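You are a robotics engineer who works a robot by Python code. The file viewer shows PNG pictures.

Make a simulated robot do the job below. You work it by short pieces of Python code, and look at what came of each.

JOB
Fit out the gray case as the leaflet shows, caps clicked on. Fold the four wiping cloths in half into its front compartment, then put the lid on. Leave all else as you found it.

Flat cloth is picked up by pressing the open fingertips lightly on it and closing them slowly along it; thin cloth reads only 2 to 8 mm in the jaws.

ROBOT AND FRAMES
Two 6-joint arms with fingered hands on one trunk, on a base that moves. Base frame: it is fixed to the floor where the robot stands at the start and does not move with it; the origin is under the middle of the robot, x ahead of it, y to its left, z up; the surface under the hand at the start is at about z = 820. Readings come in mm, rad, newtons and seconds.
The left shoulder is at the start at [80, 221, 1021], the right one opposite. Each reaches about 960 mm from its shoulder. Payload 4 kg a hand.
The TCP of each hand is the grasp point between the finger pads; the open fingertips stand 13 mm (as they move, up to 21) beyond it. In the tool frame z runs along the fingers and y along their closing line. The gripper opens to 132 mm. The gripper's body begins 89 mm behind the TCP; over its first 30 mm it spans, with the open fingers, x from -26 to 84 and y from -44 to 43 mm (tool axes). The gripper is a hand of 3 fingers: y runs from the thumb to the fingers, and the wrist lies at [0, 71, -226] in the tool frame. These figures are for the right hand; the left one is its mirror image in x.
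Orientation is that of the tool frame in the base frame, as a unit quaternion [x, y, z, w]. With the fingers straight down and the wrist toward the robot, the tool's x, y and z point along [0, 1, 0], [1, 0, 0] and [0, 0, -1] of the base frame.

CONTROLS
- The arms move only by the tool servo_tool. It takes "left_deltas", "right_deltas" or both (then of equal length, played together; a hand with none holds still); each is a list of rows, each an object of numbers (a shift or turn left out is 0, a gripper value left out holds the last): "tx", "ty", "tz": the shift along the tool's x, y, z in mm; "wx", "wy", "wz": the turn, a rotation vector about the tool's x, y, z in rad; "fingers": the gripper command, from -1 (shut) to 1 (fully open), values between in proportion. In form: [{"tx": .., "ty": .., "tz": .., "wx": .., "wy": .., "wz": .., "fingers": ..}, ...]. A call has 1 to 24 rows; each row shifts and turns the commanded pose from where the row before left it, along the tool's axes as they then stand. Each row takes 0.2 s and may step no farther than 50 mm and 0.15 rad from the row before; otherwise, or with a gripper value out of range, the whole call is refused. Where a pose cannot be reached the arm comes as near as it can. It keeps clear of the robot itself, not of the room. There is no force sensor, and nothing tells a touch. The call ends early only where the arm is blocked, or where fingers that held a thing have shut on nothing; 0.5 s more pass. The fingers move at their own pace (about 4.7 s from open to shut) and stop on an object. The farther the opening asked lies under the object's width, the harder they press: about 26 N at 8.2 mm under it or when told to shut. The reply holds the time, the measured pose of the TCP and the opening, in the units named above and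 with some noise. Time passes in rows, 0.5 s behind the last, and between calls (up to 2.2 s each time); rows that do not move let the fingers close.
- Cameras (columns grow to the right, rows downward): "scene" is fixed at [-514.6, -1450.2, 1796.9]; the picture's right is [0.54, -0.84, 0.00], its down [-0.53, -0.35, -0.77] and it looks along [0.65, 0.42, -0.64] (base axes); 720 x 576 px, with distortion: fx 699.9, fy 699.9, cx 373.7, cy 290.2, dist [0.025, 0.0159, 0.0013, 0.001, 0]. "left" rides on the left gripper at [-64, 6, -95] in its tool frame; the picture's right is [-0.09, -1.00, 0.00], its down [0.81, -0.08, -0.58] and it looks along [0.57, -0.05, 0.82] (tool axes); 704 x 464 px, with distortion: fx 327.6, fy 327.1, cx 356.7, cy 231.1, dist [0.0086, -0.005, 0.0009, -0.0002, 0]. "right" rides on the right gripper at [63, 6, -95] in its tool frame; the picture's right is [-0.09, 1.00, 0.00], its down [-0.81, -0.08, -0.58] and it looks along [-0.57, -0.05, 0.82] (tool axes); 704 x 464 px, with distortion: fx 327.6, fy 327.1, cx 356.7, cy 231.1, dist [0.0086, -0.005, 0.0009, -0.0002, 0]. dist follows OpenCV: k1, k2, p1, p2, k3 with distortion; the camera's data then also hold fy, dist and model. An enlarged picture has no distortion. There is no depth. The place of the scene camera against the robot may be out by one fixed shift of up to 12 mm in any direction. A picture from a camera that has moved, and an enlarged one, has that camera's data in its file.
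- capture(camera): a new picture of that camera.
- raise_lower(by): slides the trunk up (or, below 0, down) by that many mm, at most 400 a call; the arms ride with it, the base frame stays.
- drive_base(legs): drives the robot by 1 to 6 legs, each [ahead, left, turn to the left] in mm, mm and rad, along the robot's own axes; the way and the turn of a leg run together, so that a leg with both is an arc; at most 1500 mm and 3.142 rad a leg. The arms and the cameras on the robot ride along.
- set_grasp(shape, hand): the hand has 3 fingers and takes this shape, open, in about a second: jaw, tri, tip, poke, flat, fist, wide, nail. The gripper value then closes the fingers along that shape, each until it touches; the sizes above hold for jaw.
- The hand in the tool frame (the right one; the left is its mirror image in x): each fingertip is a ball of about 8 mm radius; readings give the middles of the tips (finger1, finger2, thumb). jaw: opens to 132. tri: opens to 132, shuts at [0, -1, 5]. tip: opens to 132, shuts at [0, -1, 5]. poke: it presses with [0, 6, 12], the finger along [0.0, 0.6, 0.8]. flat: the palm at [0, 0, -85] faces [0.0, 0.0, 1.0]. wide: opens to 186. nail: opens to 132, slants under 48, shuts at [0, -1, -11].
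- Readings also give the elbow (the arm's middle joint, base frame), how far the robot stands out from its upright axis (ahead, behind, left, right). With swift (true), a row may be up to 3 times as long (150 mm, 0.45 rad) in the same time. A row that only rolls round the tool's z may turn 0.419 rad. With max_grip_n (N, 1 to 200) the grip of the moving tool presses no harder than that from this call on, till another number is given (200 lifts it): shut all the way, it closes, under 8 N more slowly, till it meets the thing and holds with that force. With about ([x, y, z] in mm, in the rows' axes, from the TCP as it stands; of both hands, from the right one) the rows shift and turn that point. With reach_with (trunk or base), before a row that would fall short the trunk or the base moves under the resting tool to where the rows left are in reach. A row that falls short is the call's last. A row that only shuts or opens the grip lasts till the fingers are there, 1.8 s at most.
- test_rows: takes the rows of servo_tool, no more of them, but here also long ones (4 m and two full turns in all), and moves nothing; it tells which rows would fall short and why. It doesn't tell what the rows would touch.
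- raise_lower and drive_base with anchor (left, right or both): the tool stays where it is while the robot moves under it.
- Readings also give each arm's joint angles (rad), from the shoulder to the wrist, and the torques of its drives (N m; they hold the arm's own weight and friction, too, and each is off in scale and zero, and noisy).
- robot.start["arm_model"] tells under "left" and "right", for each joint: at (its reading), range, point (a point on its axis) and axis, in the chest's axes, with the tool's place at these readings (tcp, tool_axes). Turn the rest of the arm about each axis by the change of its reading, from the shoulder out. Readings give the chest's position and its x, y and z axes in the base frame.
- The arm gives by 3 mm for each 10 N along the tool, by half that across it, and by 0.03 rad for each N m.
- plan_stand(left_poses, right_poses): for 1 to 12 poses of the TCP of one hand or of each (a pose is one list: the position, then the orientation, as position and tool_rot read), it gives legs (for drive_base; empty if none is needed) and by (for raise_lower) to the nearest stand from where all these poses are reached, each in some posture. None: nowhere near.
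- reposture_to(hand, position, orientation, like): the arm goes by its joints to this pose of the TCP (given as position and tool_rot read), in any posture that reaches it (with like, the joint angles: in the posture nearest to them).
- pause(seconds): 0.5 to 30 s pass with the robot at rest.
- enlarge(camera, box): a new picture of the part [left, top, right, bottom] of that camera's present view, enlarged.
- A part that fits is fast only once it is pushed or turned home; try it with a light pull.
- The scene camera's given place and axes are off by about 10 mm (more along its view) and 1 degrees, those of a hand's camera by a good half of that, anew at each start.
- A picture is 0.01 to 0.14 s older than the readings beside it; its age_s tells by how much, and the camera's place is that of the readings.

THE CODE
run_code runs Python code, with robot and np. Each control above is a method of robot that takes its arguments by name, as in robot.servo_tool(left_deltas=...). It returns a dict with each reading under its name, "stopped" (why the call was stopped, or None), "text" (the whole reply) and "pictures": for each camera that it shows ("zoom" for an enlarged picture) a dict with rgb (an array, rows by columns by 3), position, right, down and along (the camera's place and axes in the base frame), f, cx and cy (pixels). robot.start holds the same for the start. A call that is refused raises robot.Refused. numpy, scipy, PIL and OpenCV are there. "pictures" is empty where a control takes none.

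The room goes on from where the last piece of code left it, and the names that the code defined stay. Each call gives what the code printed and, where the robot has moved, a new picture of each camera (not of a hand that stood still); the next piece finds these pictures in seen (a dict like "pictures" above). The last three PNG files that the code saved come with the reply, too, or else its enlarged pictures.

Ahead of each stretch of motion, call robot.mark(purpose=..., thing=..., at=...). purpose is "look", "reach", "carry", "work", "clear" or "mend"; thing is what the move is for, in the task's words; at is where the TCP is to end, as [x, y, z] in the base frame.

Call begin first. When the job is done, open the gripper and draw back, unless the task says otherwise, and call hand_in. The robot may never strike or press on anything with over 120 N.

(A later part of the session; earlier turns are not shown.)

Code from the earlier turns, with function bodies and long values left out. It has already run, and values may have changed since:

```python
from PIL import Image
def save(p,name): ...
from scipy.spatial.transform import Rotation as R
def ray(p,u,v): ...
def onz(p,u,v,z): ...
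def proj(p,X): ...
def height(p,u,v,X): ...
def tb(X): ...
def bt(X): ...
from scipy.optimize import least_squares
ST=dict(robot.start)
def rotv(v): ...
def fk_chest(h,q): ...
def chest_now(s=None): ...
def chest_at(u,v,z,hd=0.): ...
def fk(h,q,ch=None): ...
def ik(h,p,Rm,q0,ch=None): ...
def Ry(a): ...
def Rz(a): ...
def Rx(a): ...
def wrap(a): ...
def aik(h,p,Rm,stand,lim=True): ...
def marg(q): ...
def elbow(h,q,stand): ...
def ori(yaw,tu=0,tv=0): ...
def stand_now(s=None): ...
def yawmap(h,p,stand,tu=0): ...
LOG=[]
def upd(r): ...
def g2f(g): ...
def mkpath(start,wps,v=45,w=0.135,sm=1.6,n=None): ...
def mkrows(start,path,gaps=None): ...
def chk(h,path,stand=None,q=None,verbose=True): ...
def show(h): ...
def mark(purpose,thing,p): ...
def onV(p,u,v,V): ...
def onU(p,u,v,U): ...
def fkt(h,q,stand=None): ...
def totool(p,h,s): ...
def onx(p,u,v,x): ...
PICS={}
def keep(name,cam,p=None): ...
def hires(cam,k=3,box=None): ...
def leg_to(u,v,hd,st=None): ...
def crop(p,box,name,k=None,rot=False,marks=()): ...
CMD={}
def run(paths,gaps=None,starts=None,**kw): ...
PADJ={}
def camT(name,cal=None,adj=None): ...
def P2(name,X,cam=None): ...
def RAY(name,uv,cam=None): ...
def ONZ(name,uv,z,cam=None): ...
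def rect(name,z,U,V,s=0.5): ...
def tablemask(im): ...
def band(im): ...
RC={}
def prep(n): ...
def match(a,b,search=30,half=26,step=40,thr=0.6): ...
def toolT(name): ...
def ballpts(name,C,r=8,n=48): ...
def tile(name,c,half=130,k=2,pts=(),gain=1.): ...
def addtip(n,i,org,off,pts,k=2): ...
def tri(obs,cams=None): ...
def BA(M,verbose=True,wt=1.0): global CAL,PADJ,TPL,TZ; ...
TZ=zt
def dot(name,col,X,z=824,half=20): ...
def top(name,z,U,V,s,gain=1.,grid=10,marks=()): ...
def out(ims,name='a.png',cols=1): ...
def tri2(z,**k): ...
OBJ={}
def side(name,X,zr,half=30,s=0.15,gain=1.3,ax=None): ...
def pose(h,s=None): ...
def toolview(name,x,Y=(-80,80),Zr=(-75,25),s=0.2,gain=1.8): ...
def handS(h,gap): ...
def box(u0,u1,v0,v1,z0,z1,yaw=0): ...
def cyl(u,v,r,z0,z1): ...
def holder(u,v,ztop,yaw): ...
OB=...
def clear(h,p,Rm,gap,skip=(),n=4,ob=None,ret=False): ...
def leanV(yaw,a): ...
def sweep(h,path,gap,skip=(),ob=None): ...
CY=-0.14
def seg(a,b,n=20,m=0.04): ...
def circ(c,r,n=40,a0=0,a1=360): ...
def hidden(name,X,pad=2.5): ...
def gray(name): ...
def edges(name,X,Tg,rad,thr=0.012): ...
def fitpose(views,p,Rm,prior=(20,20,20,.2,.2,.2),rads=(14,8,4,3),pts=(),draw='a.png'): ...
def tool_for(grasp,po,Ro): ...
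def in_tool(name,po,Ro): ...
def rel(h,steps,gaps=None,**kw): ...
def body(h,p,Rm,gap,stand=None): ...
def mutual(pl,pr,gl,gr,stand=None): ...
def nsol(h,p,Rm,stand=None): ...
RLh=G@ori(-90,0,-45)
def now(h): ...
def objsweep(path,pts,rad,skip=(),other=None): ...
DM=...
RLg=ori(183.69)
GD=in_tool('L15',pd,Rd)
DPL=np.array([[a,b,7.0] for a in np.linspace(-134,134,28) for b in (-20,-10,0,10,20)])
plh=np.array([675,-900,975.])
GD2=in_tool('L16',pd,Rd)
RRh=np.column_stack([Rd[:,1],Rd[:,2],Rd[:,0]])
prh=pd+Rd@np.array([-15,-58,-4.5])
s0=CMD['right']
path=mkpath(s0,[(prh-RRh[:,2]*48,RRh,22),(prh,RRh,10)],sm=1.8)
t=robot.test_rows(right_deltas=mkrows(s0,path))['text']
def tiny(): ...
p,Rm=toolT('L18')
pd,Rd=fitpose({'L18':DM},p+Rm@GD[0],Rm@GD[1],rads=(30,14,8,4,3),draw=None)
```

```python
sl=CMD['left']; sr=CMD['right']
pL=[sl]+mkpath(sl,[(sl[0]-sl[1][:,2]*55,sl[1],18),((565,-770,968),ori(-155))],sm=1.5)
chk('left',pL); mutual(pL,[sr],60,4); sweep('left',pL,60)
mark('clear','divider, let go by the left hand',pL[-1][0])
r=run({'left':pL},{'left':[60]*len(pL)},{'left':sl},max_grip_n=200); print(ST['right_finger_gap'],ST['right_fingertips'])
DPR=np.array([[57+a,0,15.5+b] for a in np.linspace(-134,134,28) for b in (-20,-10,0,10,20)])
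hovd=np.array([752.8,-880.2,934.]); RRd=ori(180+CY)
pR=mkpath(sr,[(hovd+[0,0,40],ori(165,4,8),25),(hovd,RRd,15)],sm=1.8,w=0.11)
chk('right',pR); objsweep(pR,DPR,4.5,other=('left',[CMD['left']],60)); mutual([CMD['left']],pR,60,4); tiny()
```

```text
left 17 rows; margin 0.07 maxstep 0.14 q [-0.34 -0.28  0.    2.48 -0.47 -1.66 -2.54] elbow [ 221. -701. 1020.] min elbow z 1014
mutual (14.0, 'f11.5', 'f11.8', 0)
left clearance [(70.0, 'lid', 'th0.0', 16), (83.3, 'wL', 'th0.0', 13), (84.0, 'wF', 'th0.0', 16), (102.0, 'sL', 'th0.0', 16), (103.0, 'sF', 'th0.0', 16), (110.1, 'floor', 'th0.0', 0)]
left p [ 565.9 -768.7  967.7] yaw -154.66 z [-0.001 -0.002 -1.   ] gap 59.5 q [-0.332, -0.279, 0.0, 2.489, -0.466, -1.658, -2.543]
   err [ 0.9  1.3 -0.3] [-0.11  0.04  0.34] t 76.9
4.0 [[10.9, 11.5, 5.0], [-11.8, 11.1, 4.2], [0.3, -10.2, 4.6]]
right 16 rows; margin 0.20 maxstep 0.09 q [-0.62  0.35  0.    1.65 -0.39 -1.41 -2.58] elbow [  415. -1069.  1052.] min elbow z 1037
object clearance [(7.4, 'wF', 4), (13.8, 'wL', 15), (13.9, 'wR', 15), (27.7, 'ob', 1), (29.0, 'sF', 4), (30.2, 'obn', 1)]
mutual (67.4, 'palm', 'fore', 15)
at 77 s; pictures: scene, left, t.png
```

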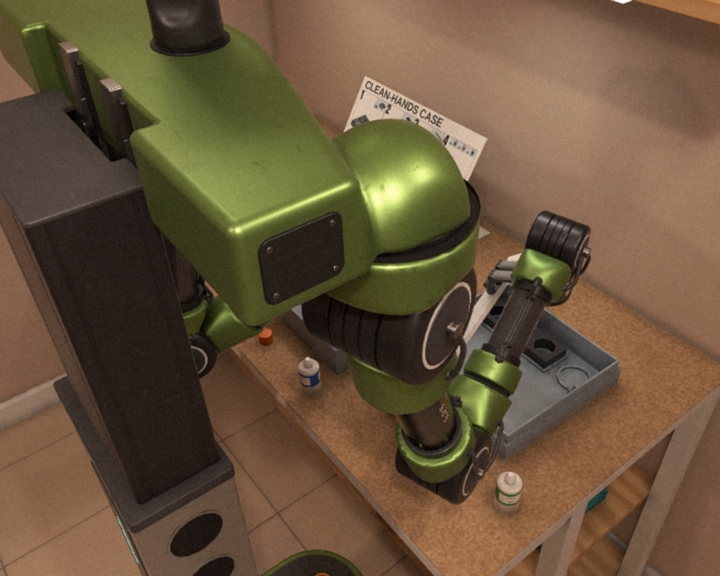

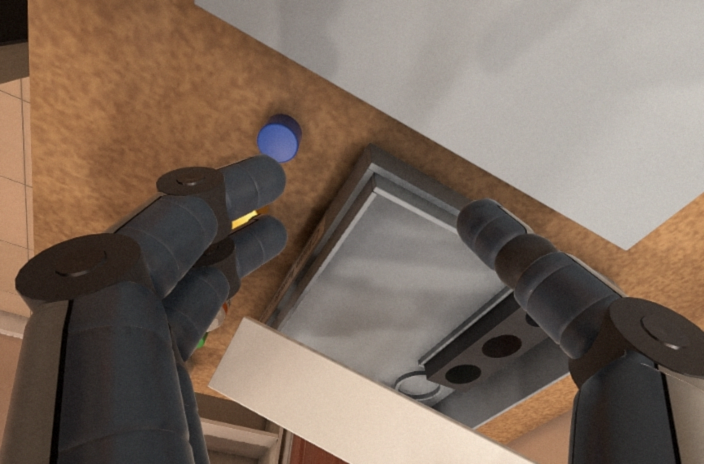

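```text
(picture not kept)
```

```python
pR=mkpath(sr,[((738,-893,985),Rz(np.radians(45))@Ry(-np.radians(6))@ori(90,0,25),25),(hovd+[0,0,22],ori(174,1,2),25),(hovd,RRd,12)],sm=1.8,w=0.11)
q=chk('right',pR); objsweep(pR,DPR,4.5,other=('left',[CMD['left']],60)); print([round(marg(nsol('right',*x)),2) for x in pR])
if min(marg(nsol('right',*x)) for x in pR)>0.02:
    mark('carry','divider into its slots',(hovd[0],hovd[1],868))
    r=run({'right':pR},None,{'right':sr}); print(ST['right_fingertips'])
    keep('L19','left',hires('left')); keep('R19','right',hires('right')); keep('S19','scene',hires('scene',5,(440,250,640,450)))
    crop(PICS['L19']['pic'],(900,600,1900,1392),'a.png',1)
    crop(PICS['R19']['pic'],(600,0,1500,1392),'b.png',0.65)
```

```text
right 17 rows; margin 0.09 maxstep 0.08 q [-0.62  0.35  0.    1.65 -0.39 -1.41 -2.58] elbow [  415. -1069.  1052.] min elbow z 1037
object clearance [(13.8, 'wL', 16), (13.9, 'wR', 16), (28.5, 'obn', 2), (29.2, 'ob', 1), (33.6, 'wF', 2), (36.1, 'sL', 16)]
[np.float64(0.19), np.float64(0.16), np.float64(0.13), np.float64(0.11), np.float64(0.1), np.float64(0.09), np.float64(0.11), np.float64(0.15), np.float64(0.21), np.float64(0.27), np.float64(0.33), np.float64(0.39), np.float64(0.46), np.float64(0.52), np.float64(0.47), np.float64(0.44), np.float64(0.43)]
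right p [ 751.6 -881.2  933.4] yaw 179.79 z [ 0.002 -0.001 -1.   ] gap 4.2 q [-0.618, 0.342, 0.0, 1.662, -0.393, -1.415, -2.576]
   err [-1.2 -1.  -0.6] [-0.07 -0.09 -0.07] t 81.5
[[10.9, 11.5, 5.0], [-11.8, 11.1, 4.2], [0.3, -10.2, 4.6]]
at 82 s; pictures: scene, right, a.png, b.png
```

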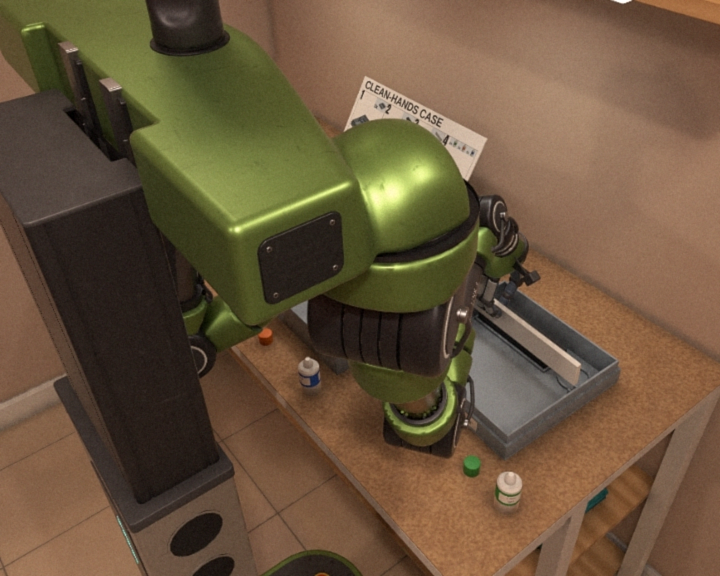

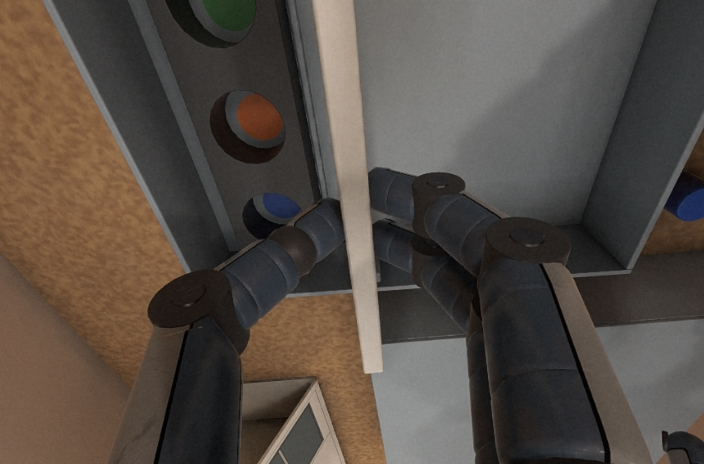

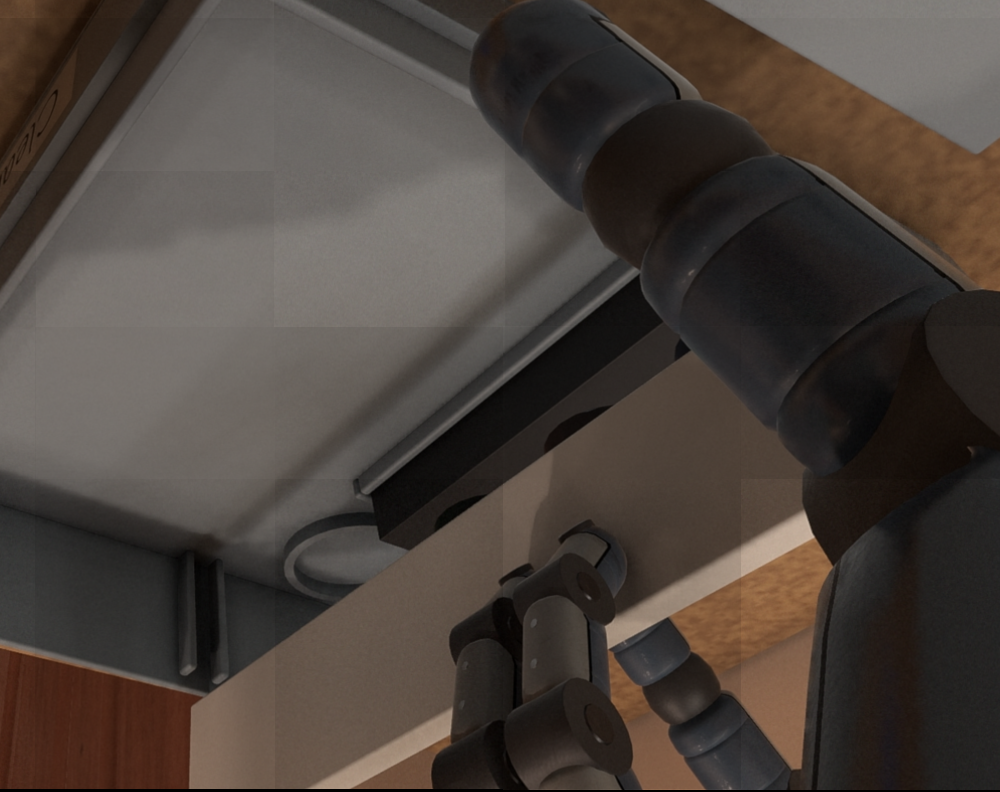

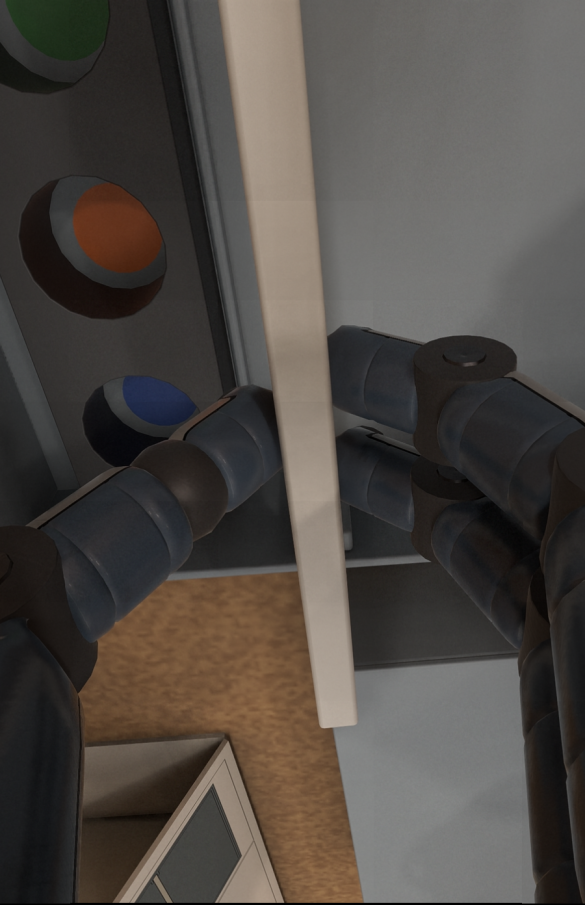

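```python
def register(name,refs=('SA','R3','R5','L4','L5'),search=5,extra=()):
    PADJ.pop(name,None); prep(name); ms=[]
    for a in refs: ms+=match(name,a,search,half=18,step=28,thr=0.75)
    if len(ms)<3: print(name,'few matches',len(ms)); return
    uv=np.array([m[2] for m in ms]); X=np.array([m[5]+m[6] for m in ms]); w=1/(0.25*max(1,np.sqrt(len(ms)/15)))
    sc=np.array([1,1,1,.001,.001,.001]); pr=np.array([.6,.6,.6,1.2,1.2,1.2])
    def f(x):
        cam=camT(name,None,{name:x*sc})
        return np.concatenate([((ONZ(name,uv,TZ,cam)-X)[:,:2]*w).ravel(),x/pr]+[(P2(name,Xe,cam)-ue)/1.0 for Xe,ue in extra])
    s=least_squares(f,np.zeros(6),loss='soft_l1'); PADJ[name]=s.x*sc; RC.pop(name)
    print(name,len(ms),'raw shift',np.median([m[6] for m in ms],0)[:2].round(2),'adj',s.x.round(2),'res',(np.median(np.abs(s.fun[:2*len(ms)]))/w).round(2))
TZ=821.16
for n in ('SA','SK','R2','R3','R5','L4','L5'): prep(n)
register('L19'); register('R19')
t2,l2,h2=4.5,138.6,24.65
def dviews(Rn,Ln,Sn):
    v={}
    if Rn: v[Rn]=np.vstack([seg((t2,-l2,h2),(t2,l2,h2),60),seg((-t2,-l2,h2),(-t2,l2,h2),60),seg((-t2,l2,h2),(t2,l2,h2),6,.25)])
    if Ln: v[Ln]=np.vstack([seg((-t2,-l2,-h2),(-t2,l2,-h2),50),seg((-t2,-l2,h2),(-t2,l2,h2),50),seg((t2,-l2,h2),(t2,l2,h2),50),seg((-t2,-l2,-h2),(-t2,-l2,h2),14,.1)])
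    if Sn: v[Sn]=np.vstack([seg((-t2,-l2,-h2),(-t2,10,-h2),20),seg((t2,-l2,h2),(t2,10,h2),20),seg((t2,-l2,-h2),(t2,-l2,h2),8,.1),seg((-t2,-l2,-h2),(t2,-l2,-h2),3,.3)])
    return v
pd,Rd=fitpose(dviews('R19','L19','S19'),(752,-938,918),np.eye(3),prior=(5,5,5,.05,.1,.05),rads=(30,20,10,6,4,3)); print(np.degrees(R.from_matrix(Rd).as_rotvec()))
for y in (l2,-l2): print('bottom end',pd+Rd@[0,y,-h2],'top',pd+Rd@[0,y,h2])
out([top('L19',876.6,(735,785),(-1090,-1040),0.15,1.8,5),top('R19',876.6,(735,785),(-835,-785),0.15,1.8,5)],'b.png',2)
```

```text
L19 53 raw shift [-0.21  1.2 ] adj [ 0.42 -0.93 -0.2   0.   -0.35 -0.01] res 0.09
R19 79 raw shift [ 0.  -0.4] adj [ 0.18 -0.27 -0.56 -0.3  -0.04  0.83] res 0.1
pose [ 751.41 -937.35  915.24] turn [ 0.92 -2.28 -0.18] sd [0.06 0.11 0.06] [0.04 0.12 0.04] n 202 med 0.36
[ 0.92  -2.283 -0.178]
bottom end [ 752.78  -798.375  892.843] top [ 750.814 -799.163  942.097]
bottom end [  752.009 -1075.537   888.374] top [  750.044 -1076.326   937.629]
at 82 s; pictures: a.png, b.png
```

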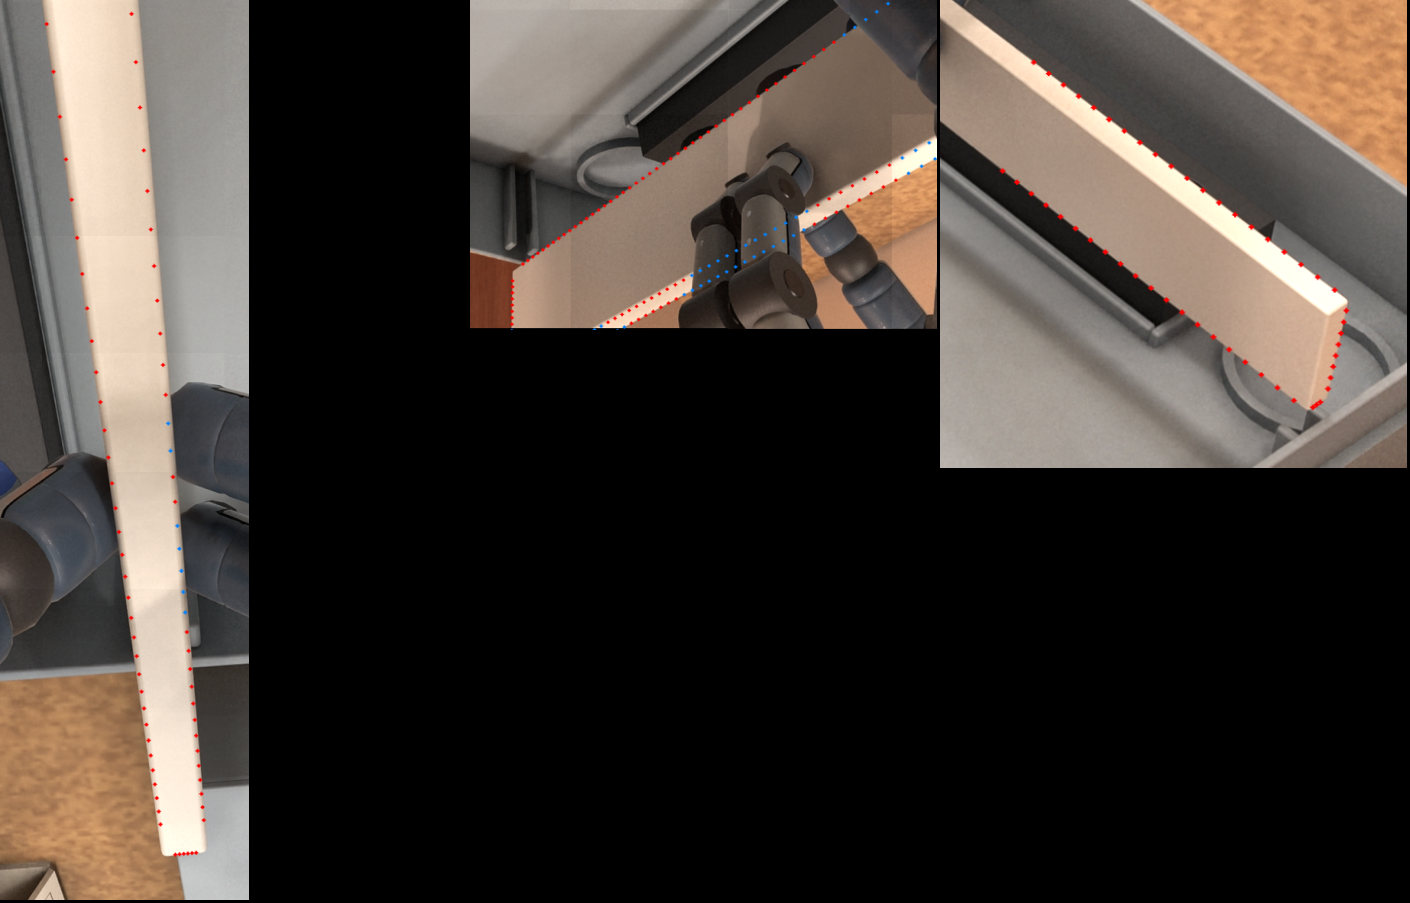

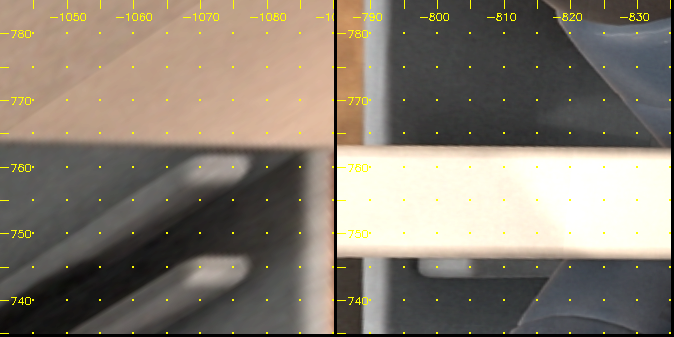

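```python
def correct(h,po,Ro,pt,Rt):
    """commanded pose that takes the held object from (po,Ro) to (pt,Rt)"""
    p,Rm=pose(h); D=Rt@Ro.T; c=CMD[h]
    return c[0]+(np.array(pt,float)+D@(p-po)-p), D@c[1]
SL=np.array([752.63,-937.25,828.2+h2]); RC_=Rz(np.radians(CY))
GDr=in_tool('R19',pd,Rd)
tgt=correct('right',pd,Rd,SL+[0,0,55.5],RC_)
s0=CMD['right']; path=mkpath(s0,[(tgt[0],tgt[1],3)],w=0.02,sm=1.)
r=run({'right':path},None,{'right':s0})
keep('L20','left',hires('left',3,(300,200,634,464))); keep('R20','right',hires('right')); keep('S20','scene',hires('scene',5,(440,250,640,450)))
PADJ['L20']=PADJ['L19']; register('R20')
pd,Rd=fitpose(dviews('R20','L20','S20'),SL+[0,0,55.5],RC_,prior=(5,5,5,.05,.1,.05),rads=(10,6,4,3),draw=None); print(np.degrees(R.from_matrix(Rd).as_rotvec()))
for y in (l2,-l2): print('bottom end',pd+Rd@[0,y,-h2],'top',pd+Rd@[0,y,h2])
X=np.array([752.3,-1075,880])
out([tile('L20',P2('L20',X),60,5,gain=1.6),tile('S20',P2('S20',X),60,5,gain=1.4)],'a.png',2)
```

```text
right p [ 753.4 -880.9  926.6] yaw 179.78 z [-0.036 -0.016 -0.999] gap 4.3 q [-0.611, 0.365, 0.0, 1.614, -0.377, -1.428, -2.585]
   err [-1.3 -1.1  0.4] [-0.01 -0.22 -0.1 ] t 82.6
R20 75 raw shift [ 0.15 -0.23] adj [ 0.3  -0.32 -0.48 -0.45 -0.42  0.42] res 0.1
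pose [ 752.25 -937.43  909.12] turn [ 0.48  0.04 -0.15] sd [0.06 0.1  0.06] [0.03 0.12 0.03] n 207 med 0.31
[ 0.478  0.037 -0.287]
bottom end [ 752.925 -798.628  885.63 ] top [ 752.956 -799.039  934.929]
bottom end [  751.534 -1075.815   883.32 ] top [  751.565 -1076.226   932.618]
at 83 s; pictures: scene, right, a.png
```

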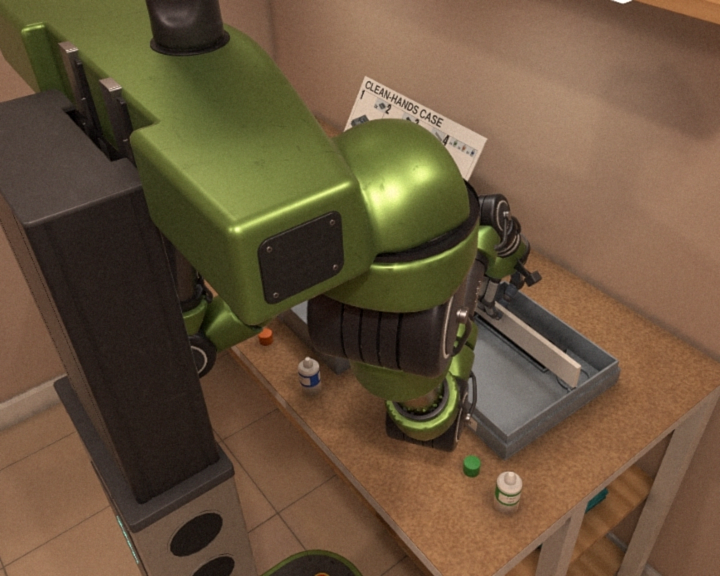

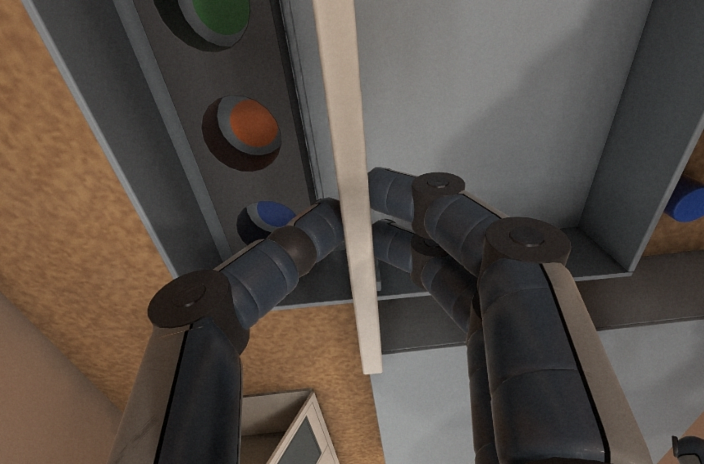

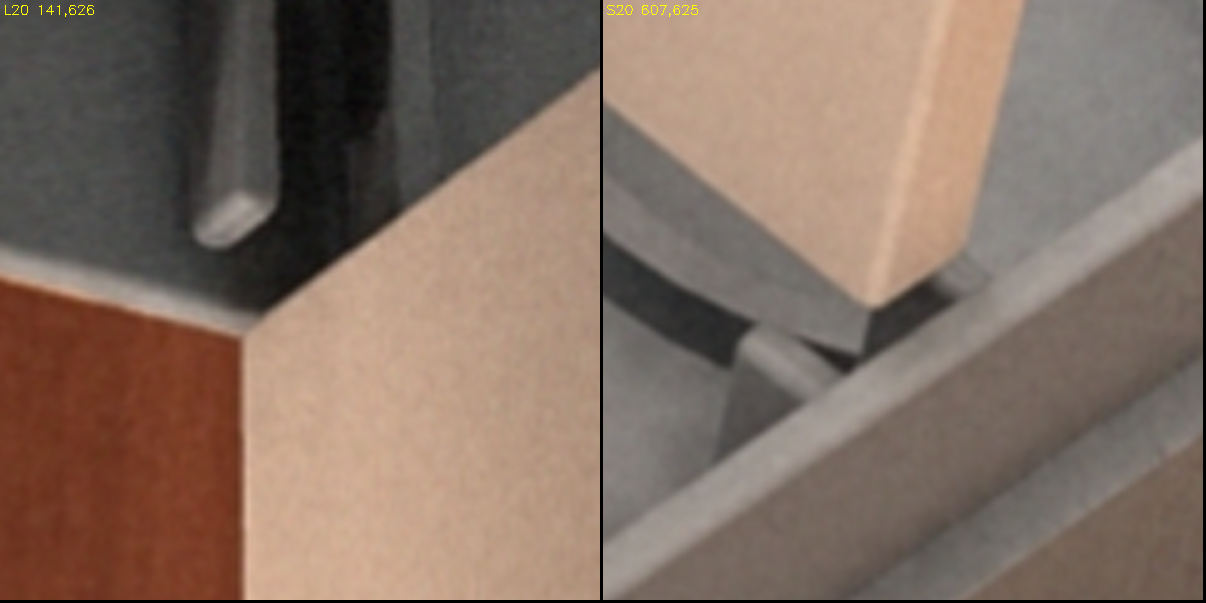

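```python
RC2=Rx(np.radians(0.2))@RC_
t1=correct('right',pd,Rd,SL+[0,0,55],RC2); s0=CMD['right']
path=[(t1[0]+[0,0,dz],t1[1]) for dz in (0,-2,-4,-6,-8,-10,-12)]
r=run({'right':path},None,{'right':s0}); print(ST['right_joint torques'],LOG[-2]['right_joint torques'])
def dcheck(k,guess,rads=(14,10,6,4,3),draw=None):
    keep('L%d'%k,'left',hires('left',3,(300,200,634,464))); keep('R%d'%k,'right',hires('right')); keep('S%d'%k,'scene',hires('scene',5,(440,250,640,450)))
    PADJ['L%d'%k]=PADJ['L19']; PADJ['R%d'%k]=PADJ['R20']
    pd,Rd=fitpose(dviews('R%d'%k,'L%d'%k,'S%d'%k),guess,RC_,prior=(5,5,5,.05,.1,.05),rads=rads,draw=draw); print(np.degrees(R.from_matrix(Rd).as_rotvec()))
    for y in (l2,-l2): print('bottom end',pd+Rd@[0,y,-h2],'top',pd+Rd@[0,y,h2])
    X=np.array([752.3,-1075,876])
    out([tile('L%d'%k,P2('L%d'%k,X),60,4,gain=1.6),tile('S%d'%k,P2('S%d'%k,X),60,4,gain=1.4)],'b.png',2)
    return pd,Rd
pd,Rd=dcheck(21,SL+[0,0,43])
```

```text
right p [ 754.2 -881.   912.8] yaw -179.82 z [-0.04  -0.026 -0.999] gap 4.4 q [-0.611, 0.361, 0.0, 1.578, -0.38, -1.396, -2.58]
   err [-0.7 -1.4  0.2] [-0.26  0.05  0.17] t 84.4
[-0.21, 17.33, 1.18, 7.61, -0.26, 0.64, 0.0] [-0.28, 17.92, 1.19, 7.43, -0.13, 0.28, -0.08]
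pose [ 753.02 -937.77  896.05] turn [-0.24  1.1   0.2 ] sd [0.05 0.12 0.06] [0.03 0.12 0.03] n 222 med 0.42
[-0.24   1.1    0.058]
bottom end [ 752.398 -799.274  870.831] top [ 753.344 -799.067  920.121]
bottom end [  752.687 -1076.471   871.988] top [  753.634 -1076.265   921.279]
at 84 s; pictures: scene, right, b.png
```

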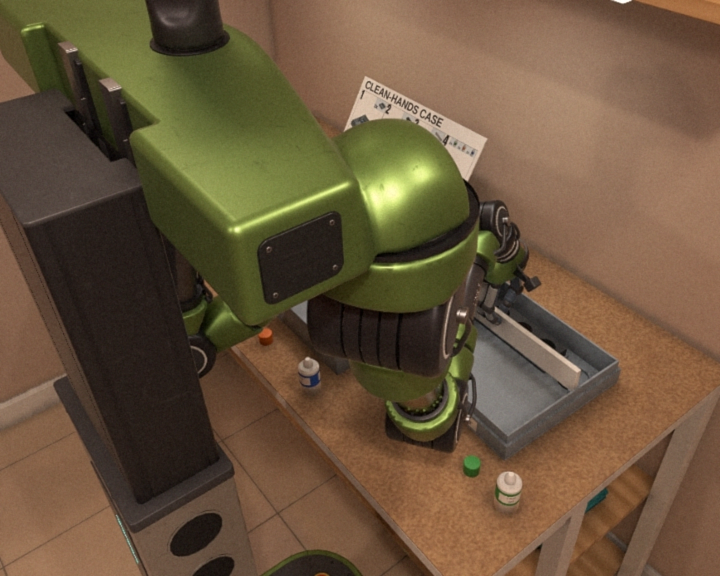

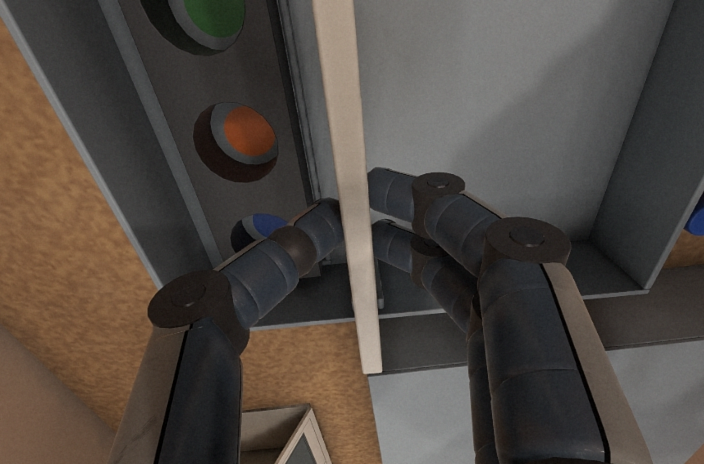

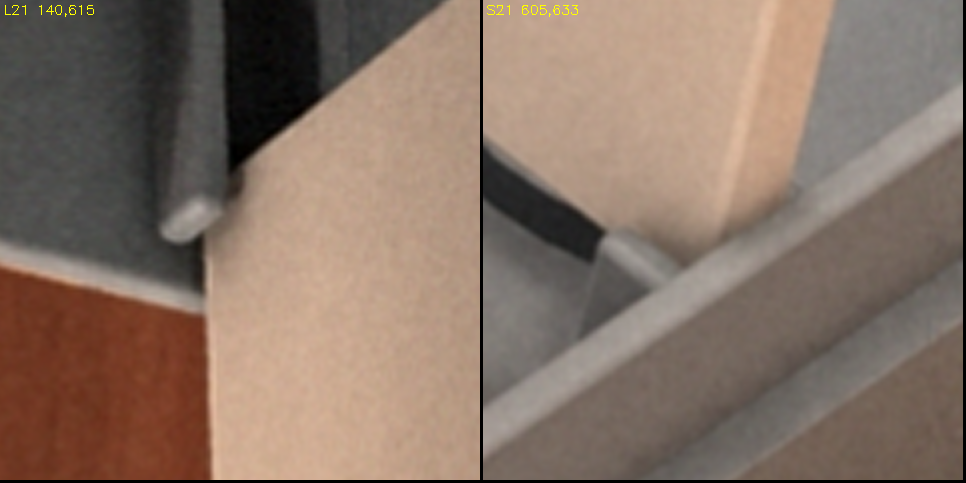

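```python
mark('work','push the divider down its slots',CMD['right'][0]+[0,0,-44])
r=rel('right',[(-0.4,0.4,dz) for dz in (-3,-8,-14,-21,-28,-34,-39,-42.5,-45,-46.5)]); print(ST['right_joint torques'])
pd,Rd=dcheck(22,SL,draw='a.png')
```

```text
right p [ 753.8 -880.5  870.2] yaw -179.82 z [-0.036 -0.023 -0.999] gap 4.6 q [-0.613, 0.339, 0.0, 1.484, -0.391, -1.285, -2.534]
   err [-0.7 -1.3  4.1] [-0.14 -0.17  0.17] t 86.7
[-0.08, 13.88, 1.24, 4.18, 0.1, 0.41, 0.02]
pose [ 753.89 -935.69  852.37] turn [ 0.29 -0.28  0.47] sd [0.1  0.24 0.14] [0.07 0.18 0.05] n 200 med 0.96
[ 0.294 -0.276  0.331]
bottom end [ 753.208 -796.968  828.432] top [ 752.971 -797.221  877.731]
bottom end [  754.813 -1074.16    827.016] top [  754.576 -1074.413   876.314]
at 87 s; pictures: scene, right, a.png, b.png
```

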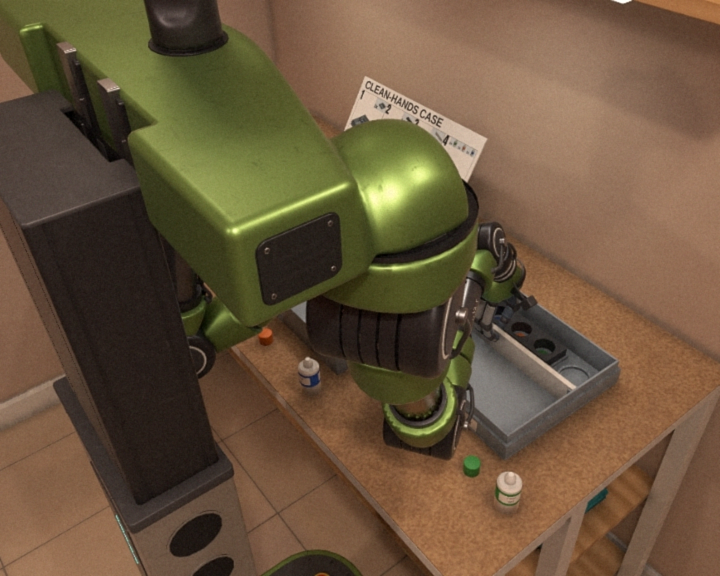

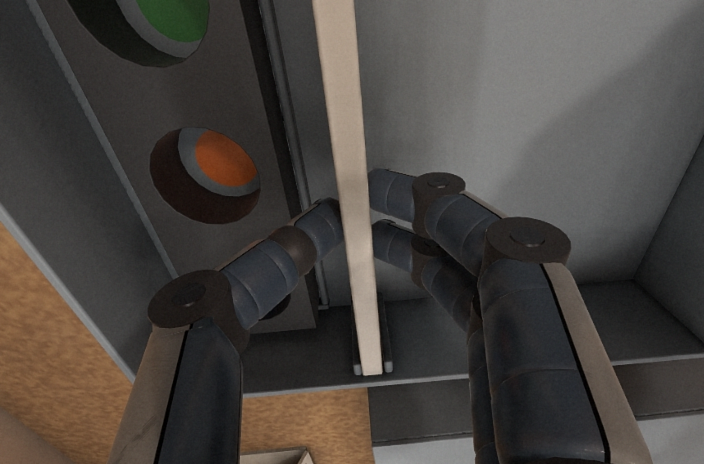

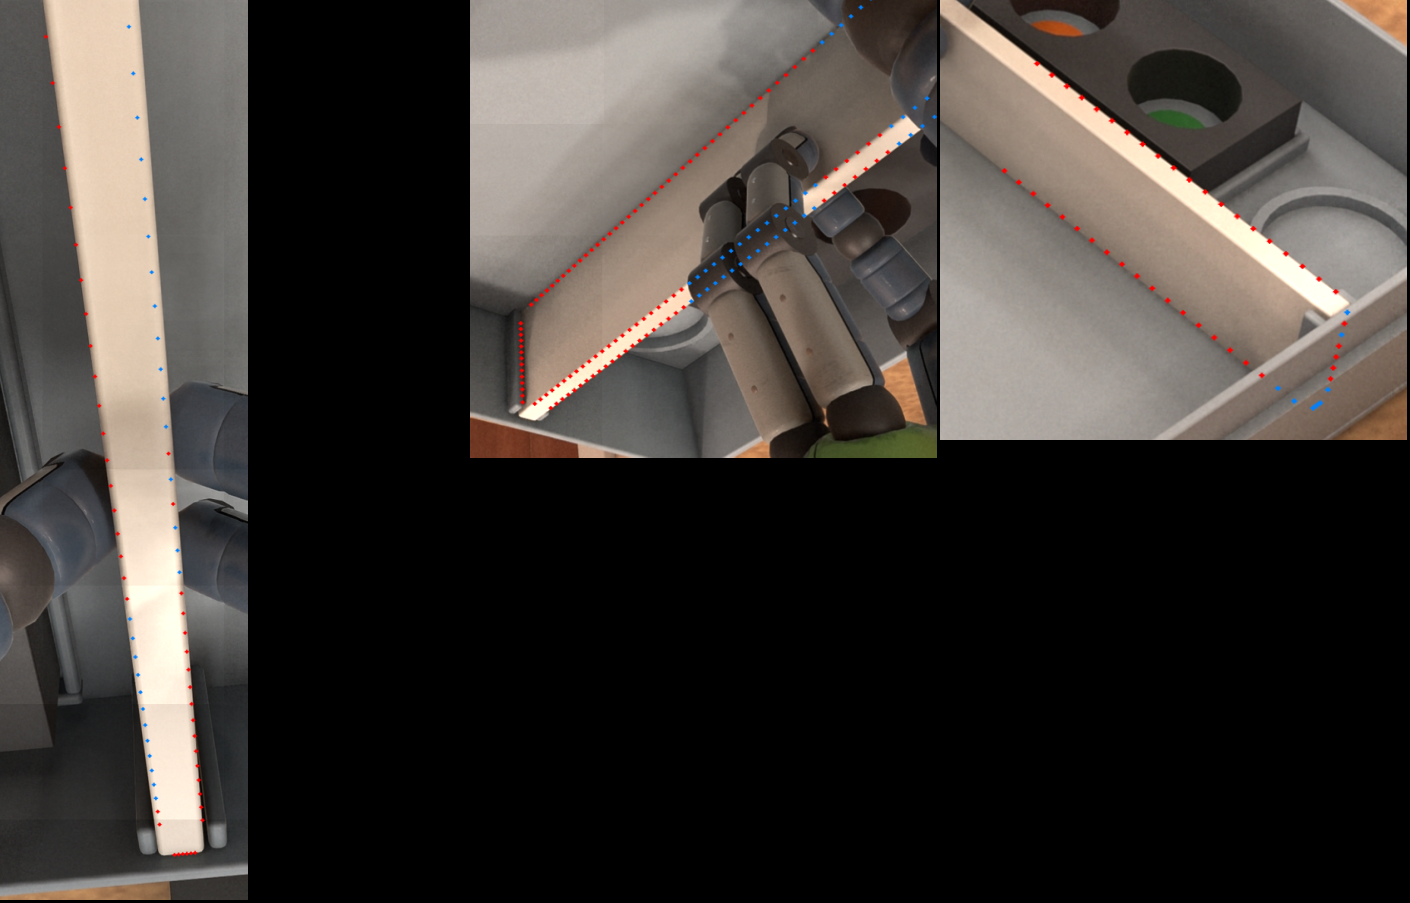

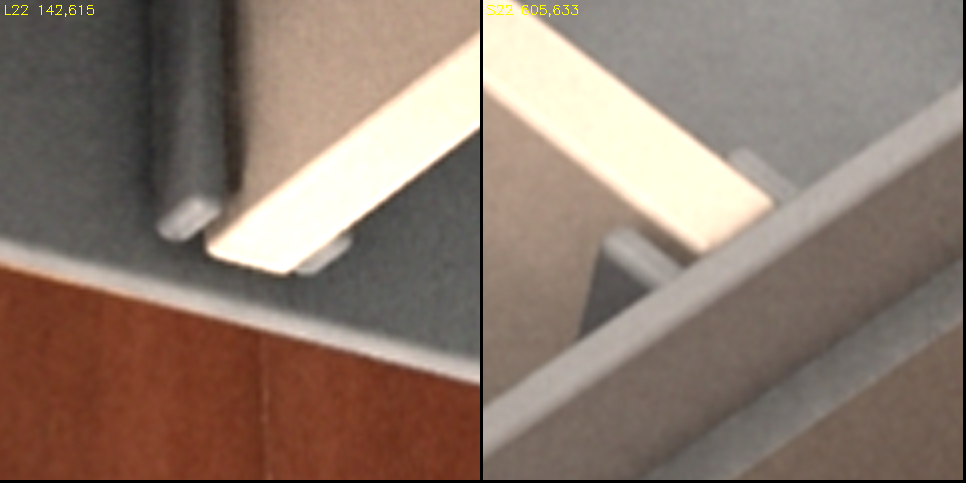

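```python
OB['div']=box(747.8,757.5,-1076,-798,828,877.7)
HM3=np.vstack([seg((29,-90,0),(29,90,0),40),seg((-29,-90,0),(-29,90,0),40),seg((-29,90,0),(29,90,0),12)]+[circ((0,k,0),20.4) for k in (-60,0,60)])
HM4=np.vstack([seg((-29,-90,0),(29,-90,0),12),circ((0,-60,0),20.4)])
ph,Rh=fitpose({'R21':HM3,'S22':HM4},(809.3,-897.2,854),RC_,prior=(2,2,.3,.003,.003,.02),rads=(6,4,3),draw=None)
HOLE={k:ph+Rh@[0,y,0] for k,y in (('bb',60),('ob',0),('gb',-60))}; print(HOLE)
out([top(n,884,(440,800),(-780,-430),0.6,1.2,20) for n in ('SA','R1')],'a.png',2)
for y in range(-180,-80,15): q=nsol('left',np.r_[OBJ['bb'][:2],878],ori(y)); q2=nsol('left',np.r_[OBJ['bb'][:2]+[25,-5],935],ori(y)); q3=nsol('left',(809,-837,885),ori(y)); print(y,[None if x is None else round(marg(x),2) for x in (q,q2,q3)],q.round(2))
for y in range(120,195,15): print(y,[None if x is None else round(marg(x),2) for x in [nsol('right',p,ori(y)) for p in ((526,-1144,878),(526,-1144,960),(809,-957,885),(809,-957,960),(525,-962,878),(525,-962,960),(809,-897,885))]])
```

```text
pose [ 809.94 -897.93  853.91] turn [0.2  0.52 0.03] sd [0.05 0.06 0.14] [0.1  0.17 0.06] n 176 med 0.36
{'bb': array([ 810.061, -837.927,  854.115]), 'ob': array([ 809.945, -897.926,  853.909]), 'gb': array([ 809.828, -957.926,  853.703])}
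-180 [np.float64(0.05), np.float64(-0.09), np.float64(0.11)] [-0.47 -0.92  0.    2.51 -0.36 -0.98 -2.56]
-165 [np.float64(0.06), np.float64(-0.08), np.float64(0.4)] [-0.66 -0.87  0.    2.5  -0.58 -1.22 -2.13]
-150 [np.float64(0.08), np.float64(-0.05), np.float64(0.63)] [-0.76 -0.81  0.    2.49 -0.67 -1.46 -1.86]
-135 [np.float64(0.1), np.float64(-0.03), np.float64(0.5)] [-0.78 -0.75  0.    2.47 -0.71 -1.68 -1.67]
-120 [np.float64(0.12), np.float64(0.0), np.float64(0.36)] [-0.76 -0.69  0.    2.45 -0.71 -1.87 -1.51]
-105 [np.float64(-0.02), np.float64(-0.15), np.float64(0.22)] [-0.72 -0.63  0.    2.42 -0.7  -2.03 -1.36]
-90 [np.float64(-0.17), np.float64(-0.3), np.float64(0.08)] [-0.66 -0.58  0.    2.4  -0.67 -2.18 -1.2 ]
120 [np.float64(0.27), np.float64(0.08), np.float64(0.31), np.float64(0.16), np.float64(-0.08), np.float64(-0.26), np.float64(0.31)]
135 [np.float64(0.24), np.float64(0.04), np.float64(0.45), np.float64(0.3), np.float64(0.08), np.float64(-0.1), np.float64(0.44)]
150 [np.float64(0.21), np.float64(0.01), np.float64(0.59), np.float64(0.42), np.float64(0.24), np.float64(0.05), np.float64(0.58)]
165 [np.float64(0.19), np.float64(-0.01), np.float64(0.58), np.float64(0.49), np.float64(0.4), np.float64(0.19), np.float64(0.69)]
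180 [np.float64(-0.02), np.float64(-0.04), np.float64(0.3), np.float64(0.24), np.float64(0.36), np.float64(0.18), np.float64(0.41)]
at 87 s; pictures: a.png
```

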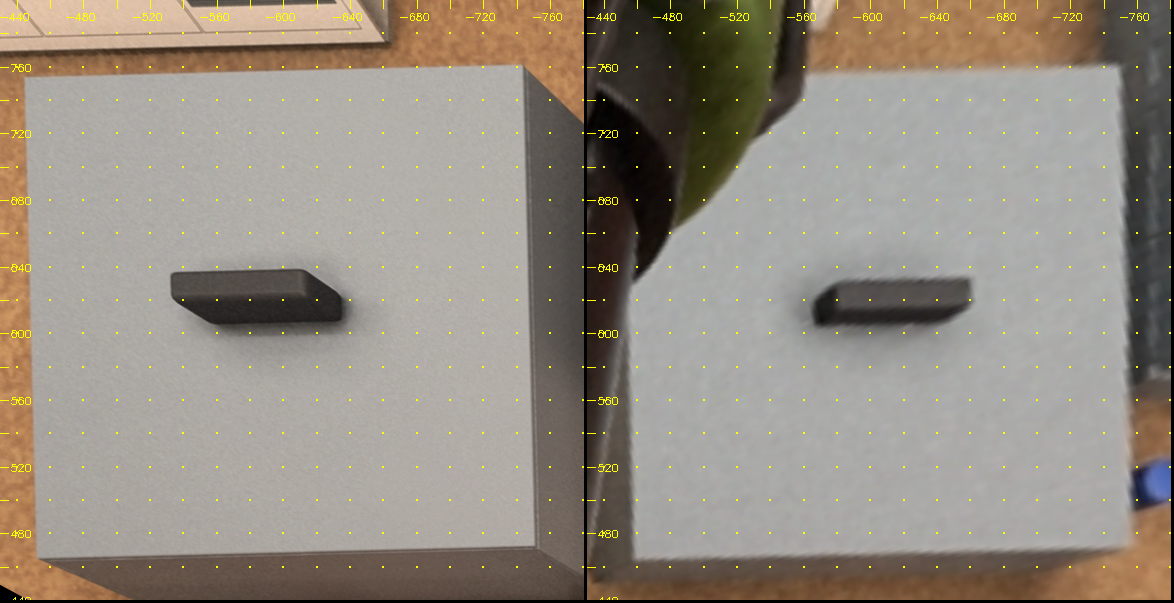

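```python
OB['lid']=box(467,757,-749.5,-452.5,821,887,1.3); OB['handle']=box(604,620,-641,-561,887,912,1.3); OB['holder']=holder(809.9,-897.9,854,90)
def margins(h,path,stand=None): 
    m=[nsol(h,*x,stand) for x in path]; return round(min(-9 if x is None else marg(x) for x in m),2)
def cylgrasp(c,r,z,Rm):
    off=((r+9)-np.sqrt((r+8)**2-144)-1)/2
    p=np.array([c[0],c[1],z])-Rm[:,1]*off; return p
Rg=ori(152); pg=cylgrasp(OBJ['gb'],19,878,Rg)
sr=CMD['right']; sl=CMD['left']
a=(sr[0]+[0,0,4],sr[1])
pR=[a,a]+mkpath(a,[(a[0]+[0,0,45],a[1],18),((600,-1110,935),Rg,40),(pg+[0,0,45],Rg,30),(pg,Rg,12)],sm=1.6)
gR=[None,20]+[20]*2+[54]*(len(pR)-4)
Rb=ori(-138); pb=cylgrasp(OBJ['bb'],19,878,Rb)
pl2=mkpath(sl,[(pb+Rb[:,0]*62+[0,0,52],Rb,22),(pb+[0,0,30],Rb,16),(pb,Rb,10)],sm=1.6)
pL=[sl]*(len(pR)-len(pl2))+pl2
print(len(pR),len(pl2)); chk('right',pR); chk('left',pL); sweep('right',pR[2:],gR[2:]); sweep('left',pL,56); mutual(pL,pR,56,54)
print(robot.test_rows(left_deltas=mkrows(sl,pL),right_deltas=mkrows(sr,pR))['text'][:300])
```

```text
20 15
right 20 rows; margin 0.11 maxstep 0.13 q [-0.28 -0.5   0.    2.36 -0.48 -1.33 -2.39] elbow [  138. -1204.  1045.] min elbow z 1015
left 20 rows; margin 0.01 maxstep 0.12 q [-0.77 -0.76  0.    2.47 -0.7  -1.63 -1.71] elbow [ 114. -561. 1094.] min elbow z 1020
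right clearance [(3.5, 'div', 'f10.0', 0), (8.7, 'gb', 'f10.0', 15), (9.5, 'holder', 'th0.0', 0), (15.7, 'gbn', 'f10.0', 12), (34.6, 'floor', 'th0.0', 0), (36.6, 'wR', 'th0.0', 8)]
left clearance [(9.6, 'bb', 'f10.0', 17), (14.5, 'lid', 'th0.8', 19), (18.1, 'bbn', 'f20.0', 14), (44.0, 'table', 'f10.0', 19), (72.8, 'wF', 'th0.0', 7), (72.8, 'wL', 'th0.0', 7)]
mutual (60.8, 'palm', 'wrist', 1)
every row is in reach
left fingertips at the last pose, as now bent (base frame): [[101.0, -849.0, 873.0], [110.0, -871.0, 873.0], [176.0, -830.0, 874.0]]
right fingertips at the last pose, as now bent (base frame): [[100.0, -1256.0, 873.0], [118.0, -1240.0, 873.0], [123.0, -1264.0, 874.0]]
at 87 s; pictures: scene
```

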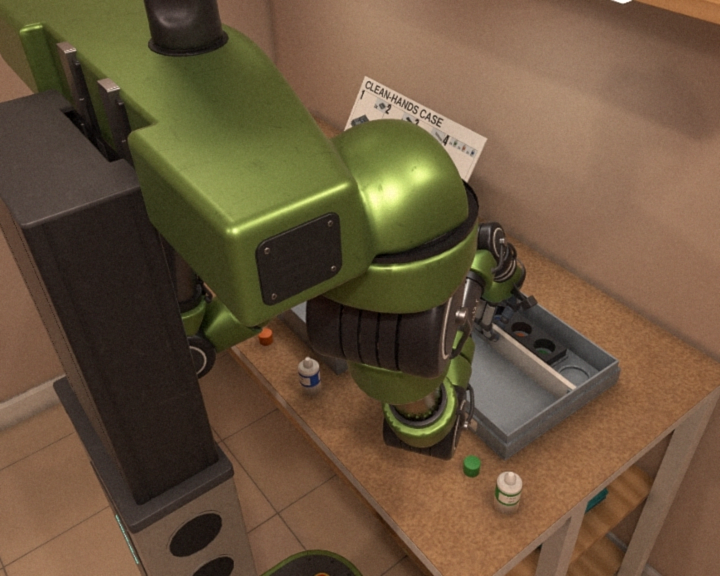

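```python
mark('reach','green bottle (right hand) and blue bottle (left hand)',pg)
r=run({'left':pL,'right':pR},{'left':[None]*6+[56]*(len(pL)-6),'right':gR},{'left':sl,'right':sr})
print(pose('right')[0]-pg,pose('left')[0]-pb); tiny()
```

```text
left p [ 413.5 -751.4  878. ] yaw -137.99 z [ 0.002 -0.    -1.   ] gap 56.0 q [-0.764, -0.777, 0.0, 2.477, -0.696, -1.621, -1.71]
   err [-0.4  1.2 -0. ] [-0.03 -0.11  0.01] t 92.7
right p [  527.3 -1146.1   877.9] yaw 151.98 z [ 0.001 -0.002 -1.   ] gap 53.0 q [-0.272, -0.506, 0.0, 2.358, -0.475, -1.333, -2.391]
   err [ 0.  -1.2 -0.1] [-0.09 -0.07 -0.02] t 92.7
[ 0.036 -1.197 -0.096] [-0.379  1.202 -0.029]
at 93 s; pictures: scene, right, left, t.png
```

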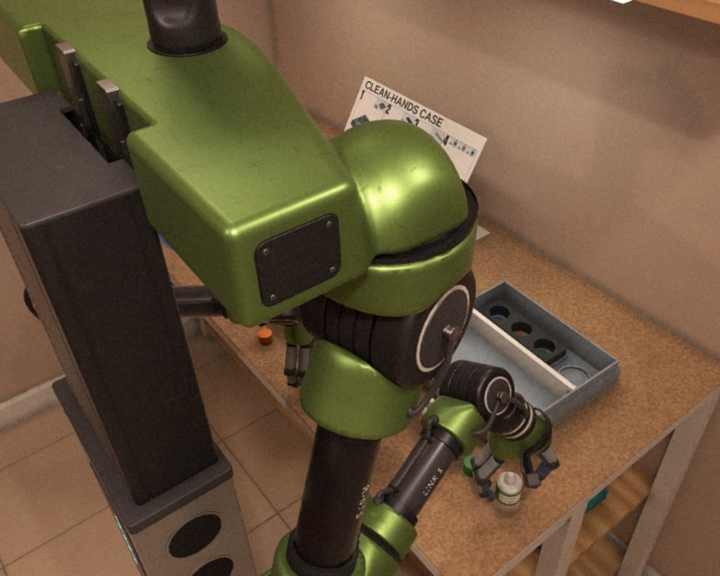

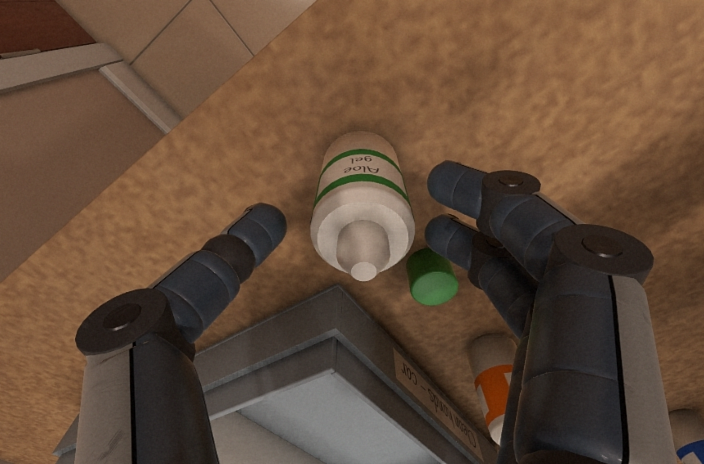

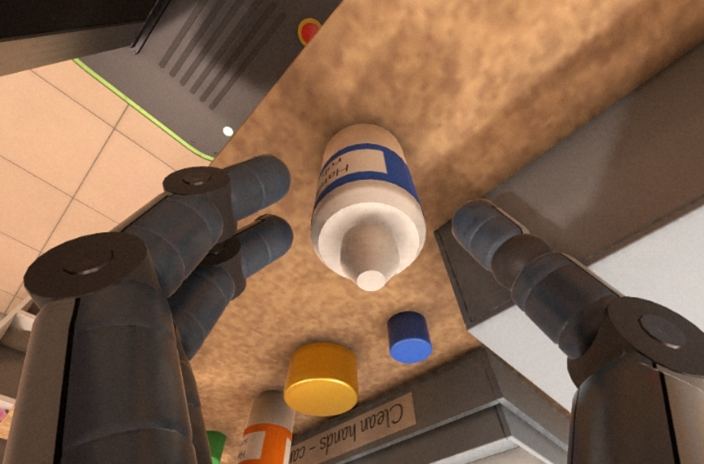

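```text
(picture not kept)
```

```python
CMD['right']=(CMD['right'][0]+[-0.5,-1.15,0],CMD['right'][1]); CMD['left']=(CMD['left'][0]+[0.2,1.2,0],CMD['left'][1])
def cylmodel(name,p,Rm,parts):
    t,_=camT(name); c=Rm.T@(t-p); a=np.degrees(np.arctan2(c[1],c[0])); D=np.hypot(c[0],c[1]); o=[]
    for pt in parts:
        r_=pt[1]; b=np.degrees(np.arccos(min(1,r_/D)))
        if pt[0]=='full': o.append(circ((0,0,pt[2]),r_,pt[3]))
        elif pt[0]=='near': o.append(circ((0,0,pt[2]),r_,pt[3],a-b*.85,a+b*.85))
        elif pt[0]=='far': o.append(circ((0,0,pt[2]),r_,pt[3],a+b*1.1,a+360-b*1.1))
        else:
            for s in (1,-1):
                x,y=r_*np.cos(np.radians(a+s*b)),r_*np.sin(np.radians(a+s*b)); o.append(seg((x,y,pt[2]),(x,y,pt[3]),pt[4]))
    return np.vstack(o)
BOT=[('full',4.0,82,16),('sil',19,4,60,14),('near',19.1,57.5,16),('near',19.1,27,16),('full',15.8,66,24)]
def fitbottle(name,p,Rm=np.eye(3),prior=(4,4,3,.06,.06,1e-4),draw='a.png',rads=(20,12,8,4,3),more={}):
    for rr in (rads[:2],rads[2:]):
        v={name:cylmodel(name,p,Rm,BOT)}; v.update({n:cylmodel(n,p,Rm,b) for n,b in more.items()})
        p,Rm=fitpose(v,p,Rm,prior=prior,rads=rr,draw=draw)
    print('  bottom',p.round(2),'top',(p+82*Rm[:,2]).round(2)); return p,Rm
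BX=(230,90,500,330)
keep('R23','right',hires('right',3,BX)); keep('L23','left',hires('left',3,BX))
fitbottle('R23',np.r_[OBJ['gb'][:2],821.2]); fitbottle('L23',np.r_[OBJ['bb'][:2],821.2],draw='b.png')
```

```text
pose [  526.28 -1143.47   821.47] turn [ 0.58 -0.43 -0.  ] sd [0.07 0.08 0.12] [0.08 0.07 0.01] n 98 med 0.92
pose [  526.17 -1143.72   821.35] turn [-0.24  0.12 -0.  ] sd [0.07 0.08 0.15] [0.1  0.08 0.01] n 95 med 0.49
  bottom [  526.17 -1143.72   821.35] top [  525.73 -1144.21   903.35]
pose [ 413.36 -754.7   822.26] turn [-0.36 -0.57 -0.  ] sd [0.07 0.06 0.11] [0.07 0.08 0.01] n 98 med 1.27
pose [ 413.25 -754.69  822.22] turn [-0.01  0.06  0.  ] sd [0.08 0.07 0.16] [0.08 0.11 0.01] n 96 med 0.7
  bottom [ 413.25 -754.69  822.22] top [ 412.52 -754.16  904.21]
at 93 s; pictures: a.png, b.png
```

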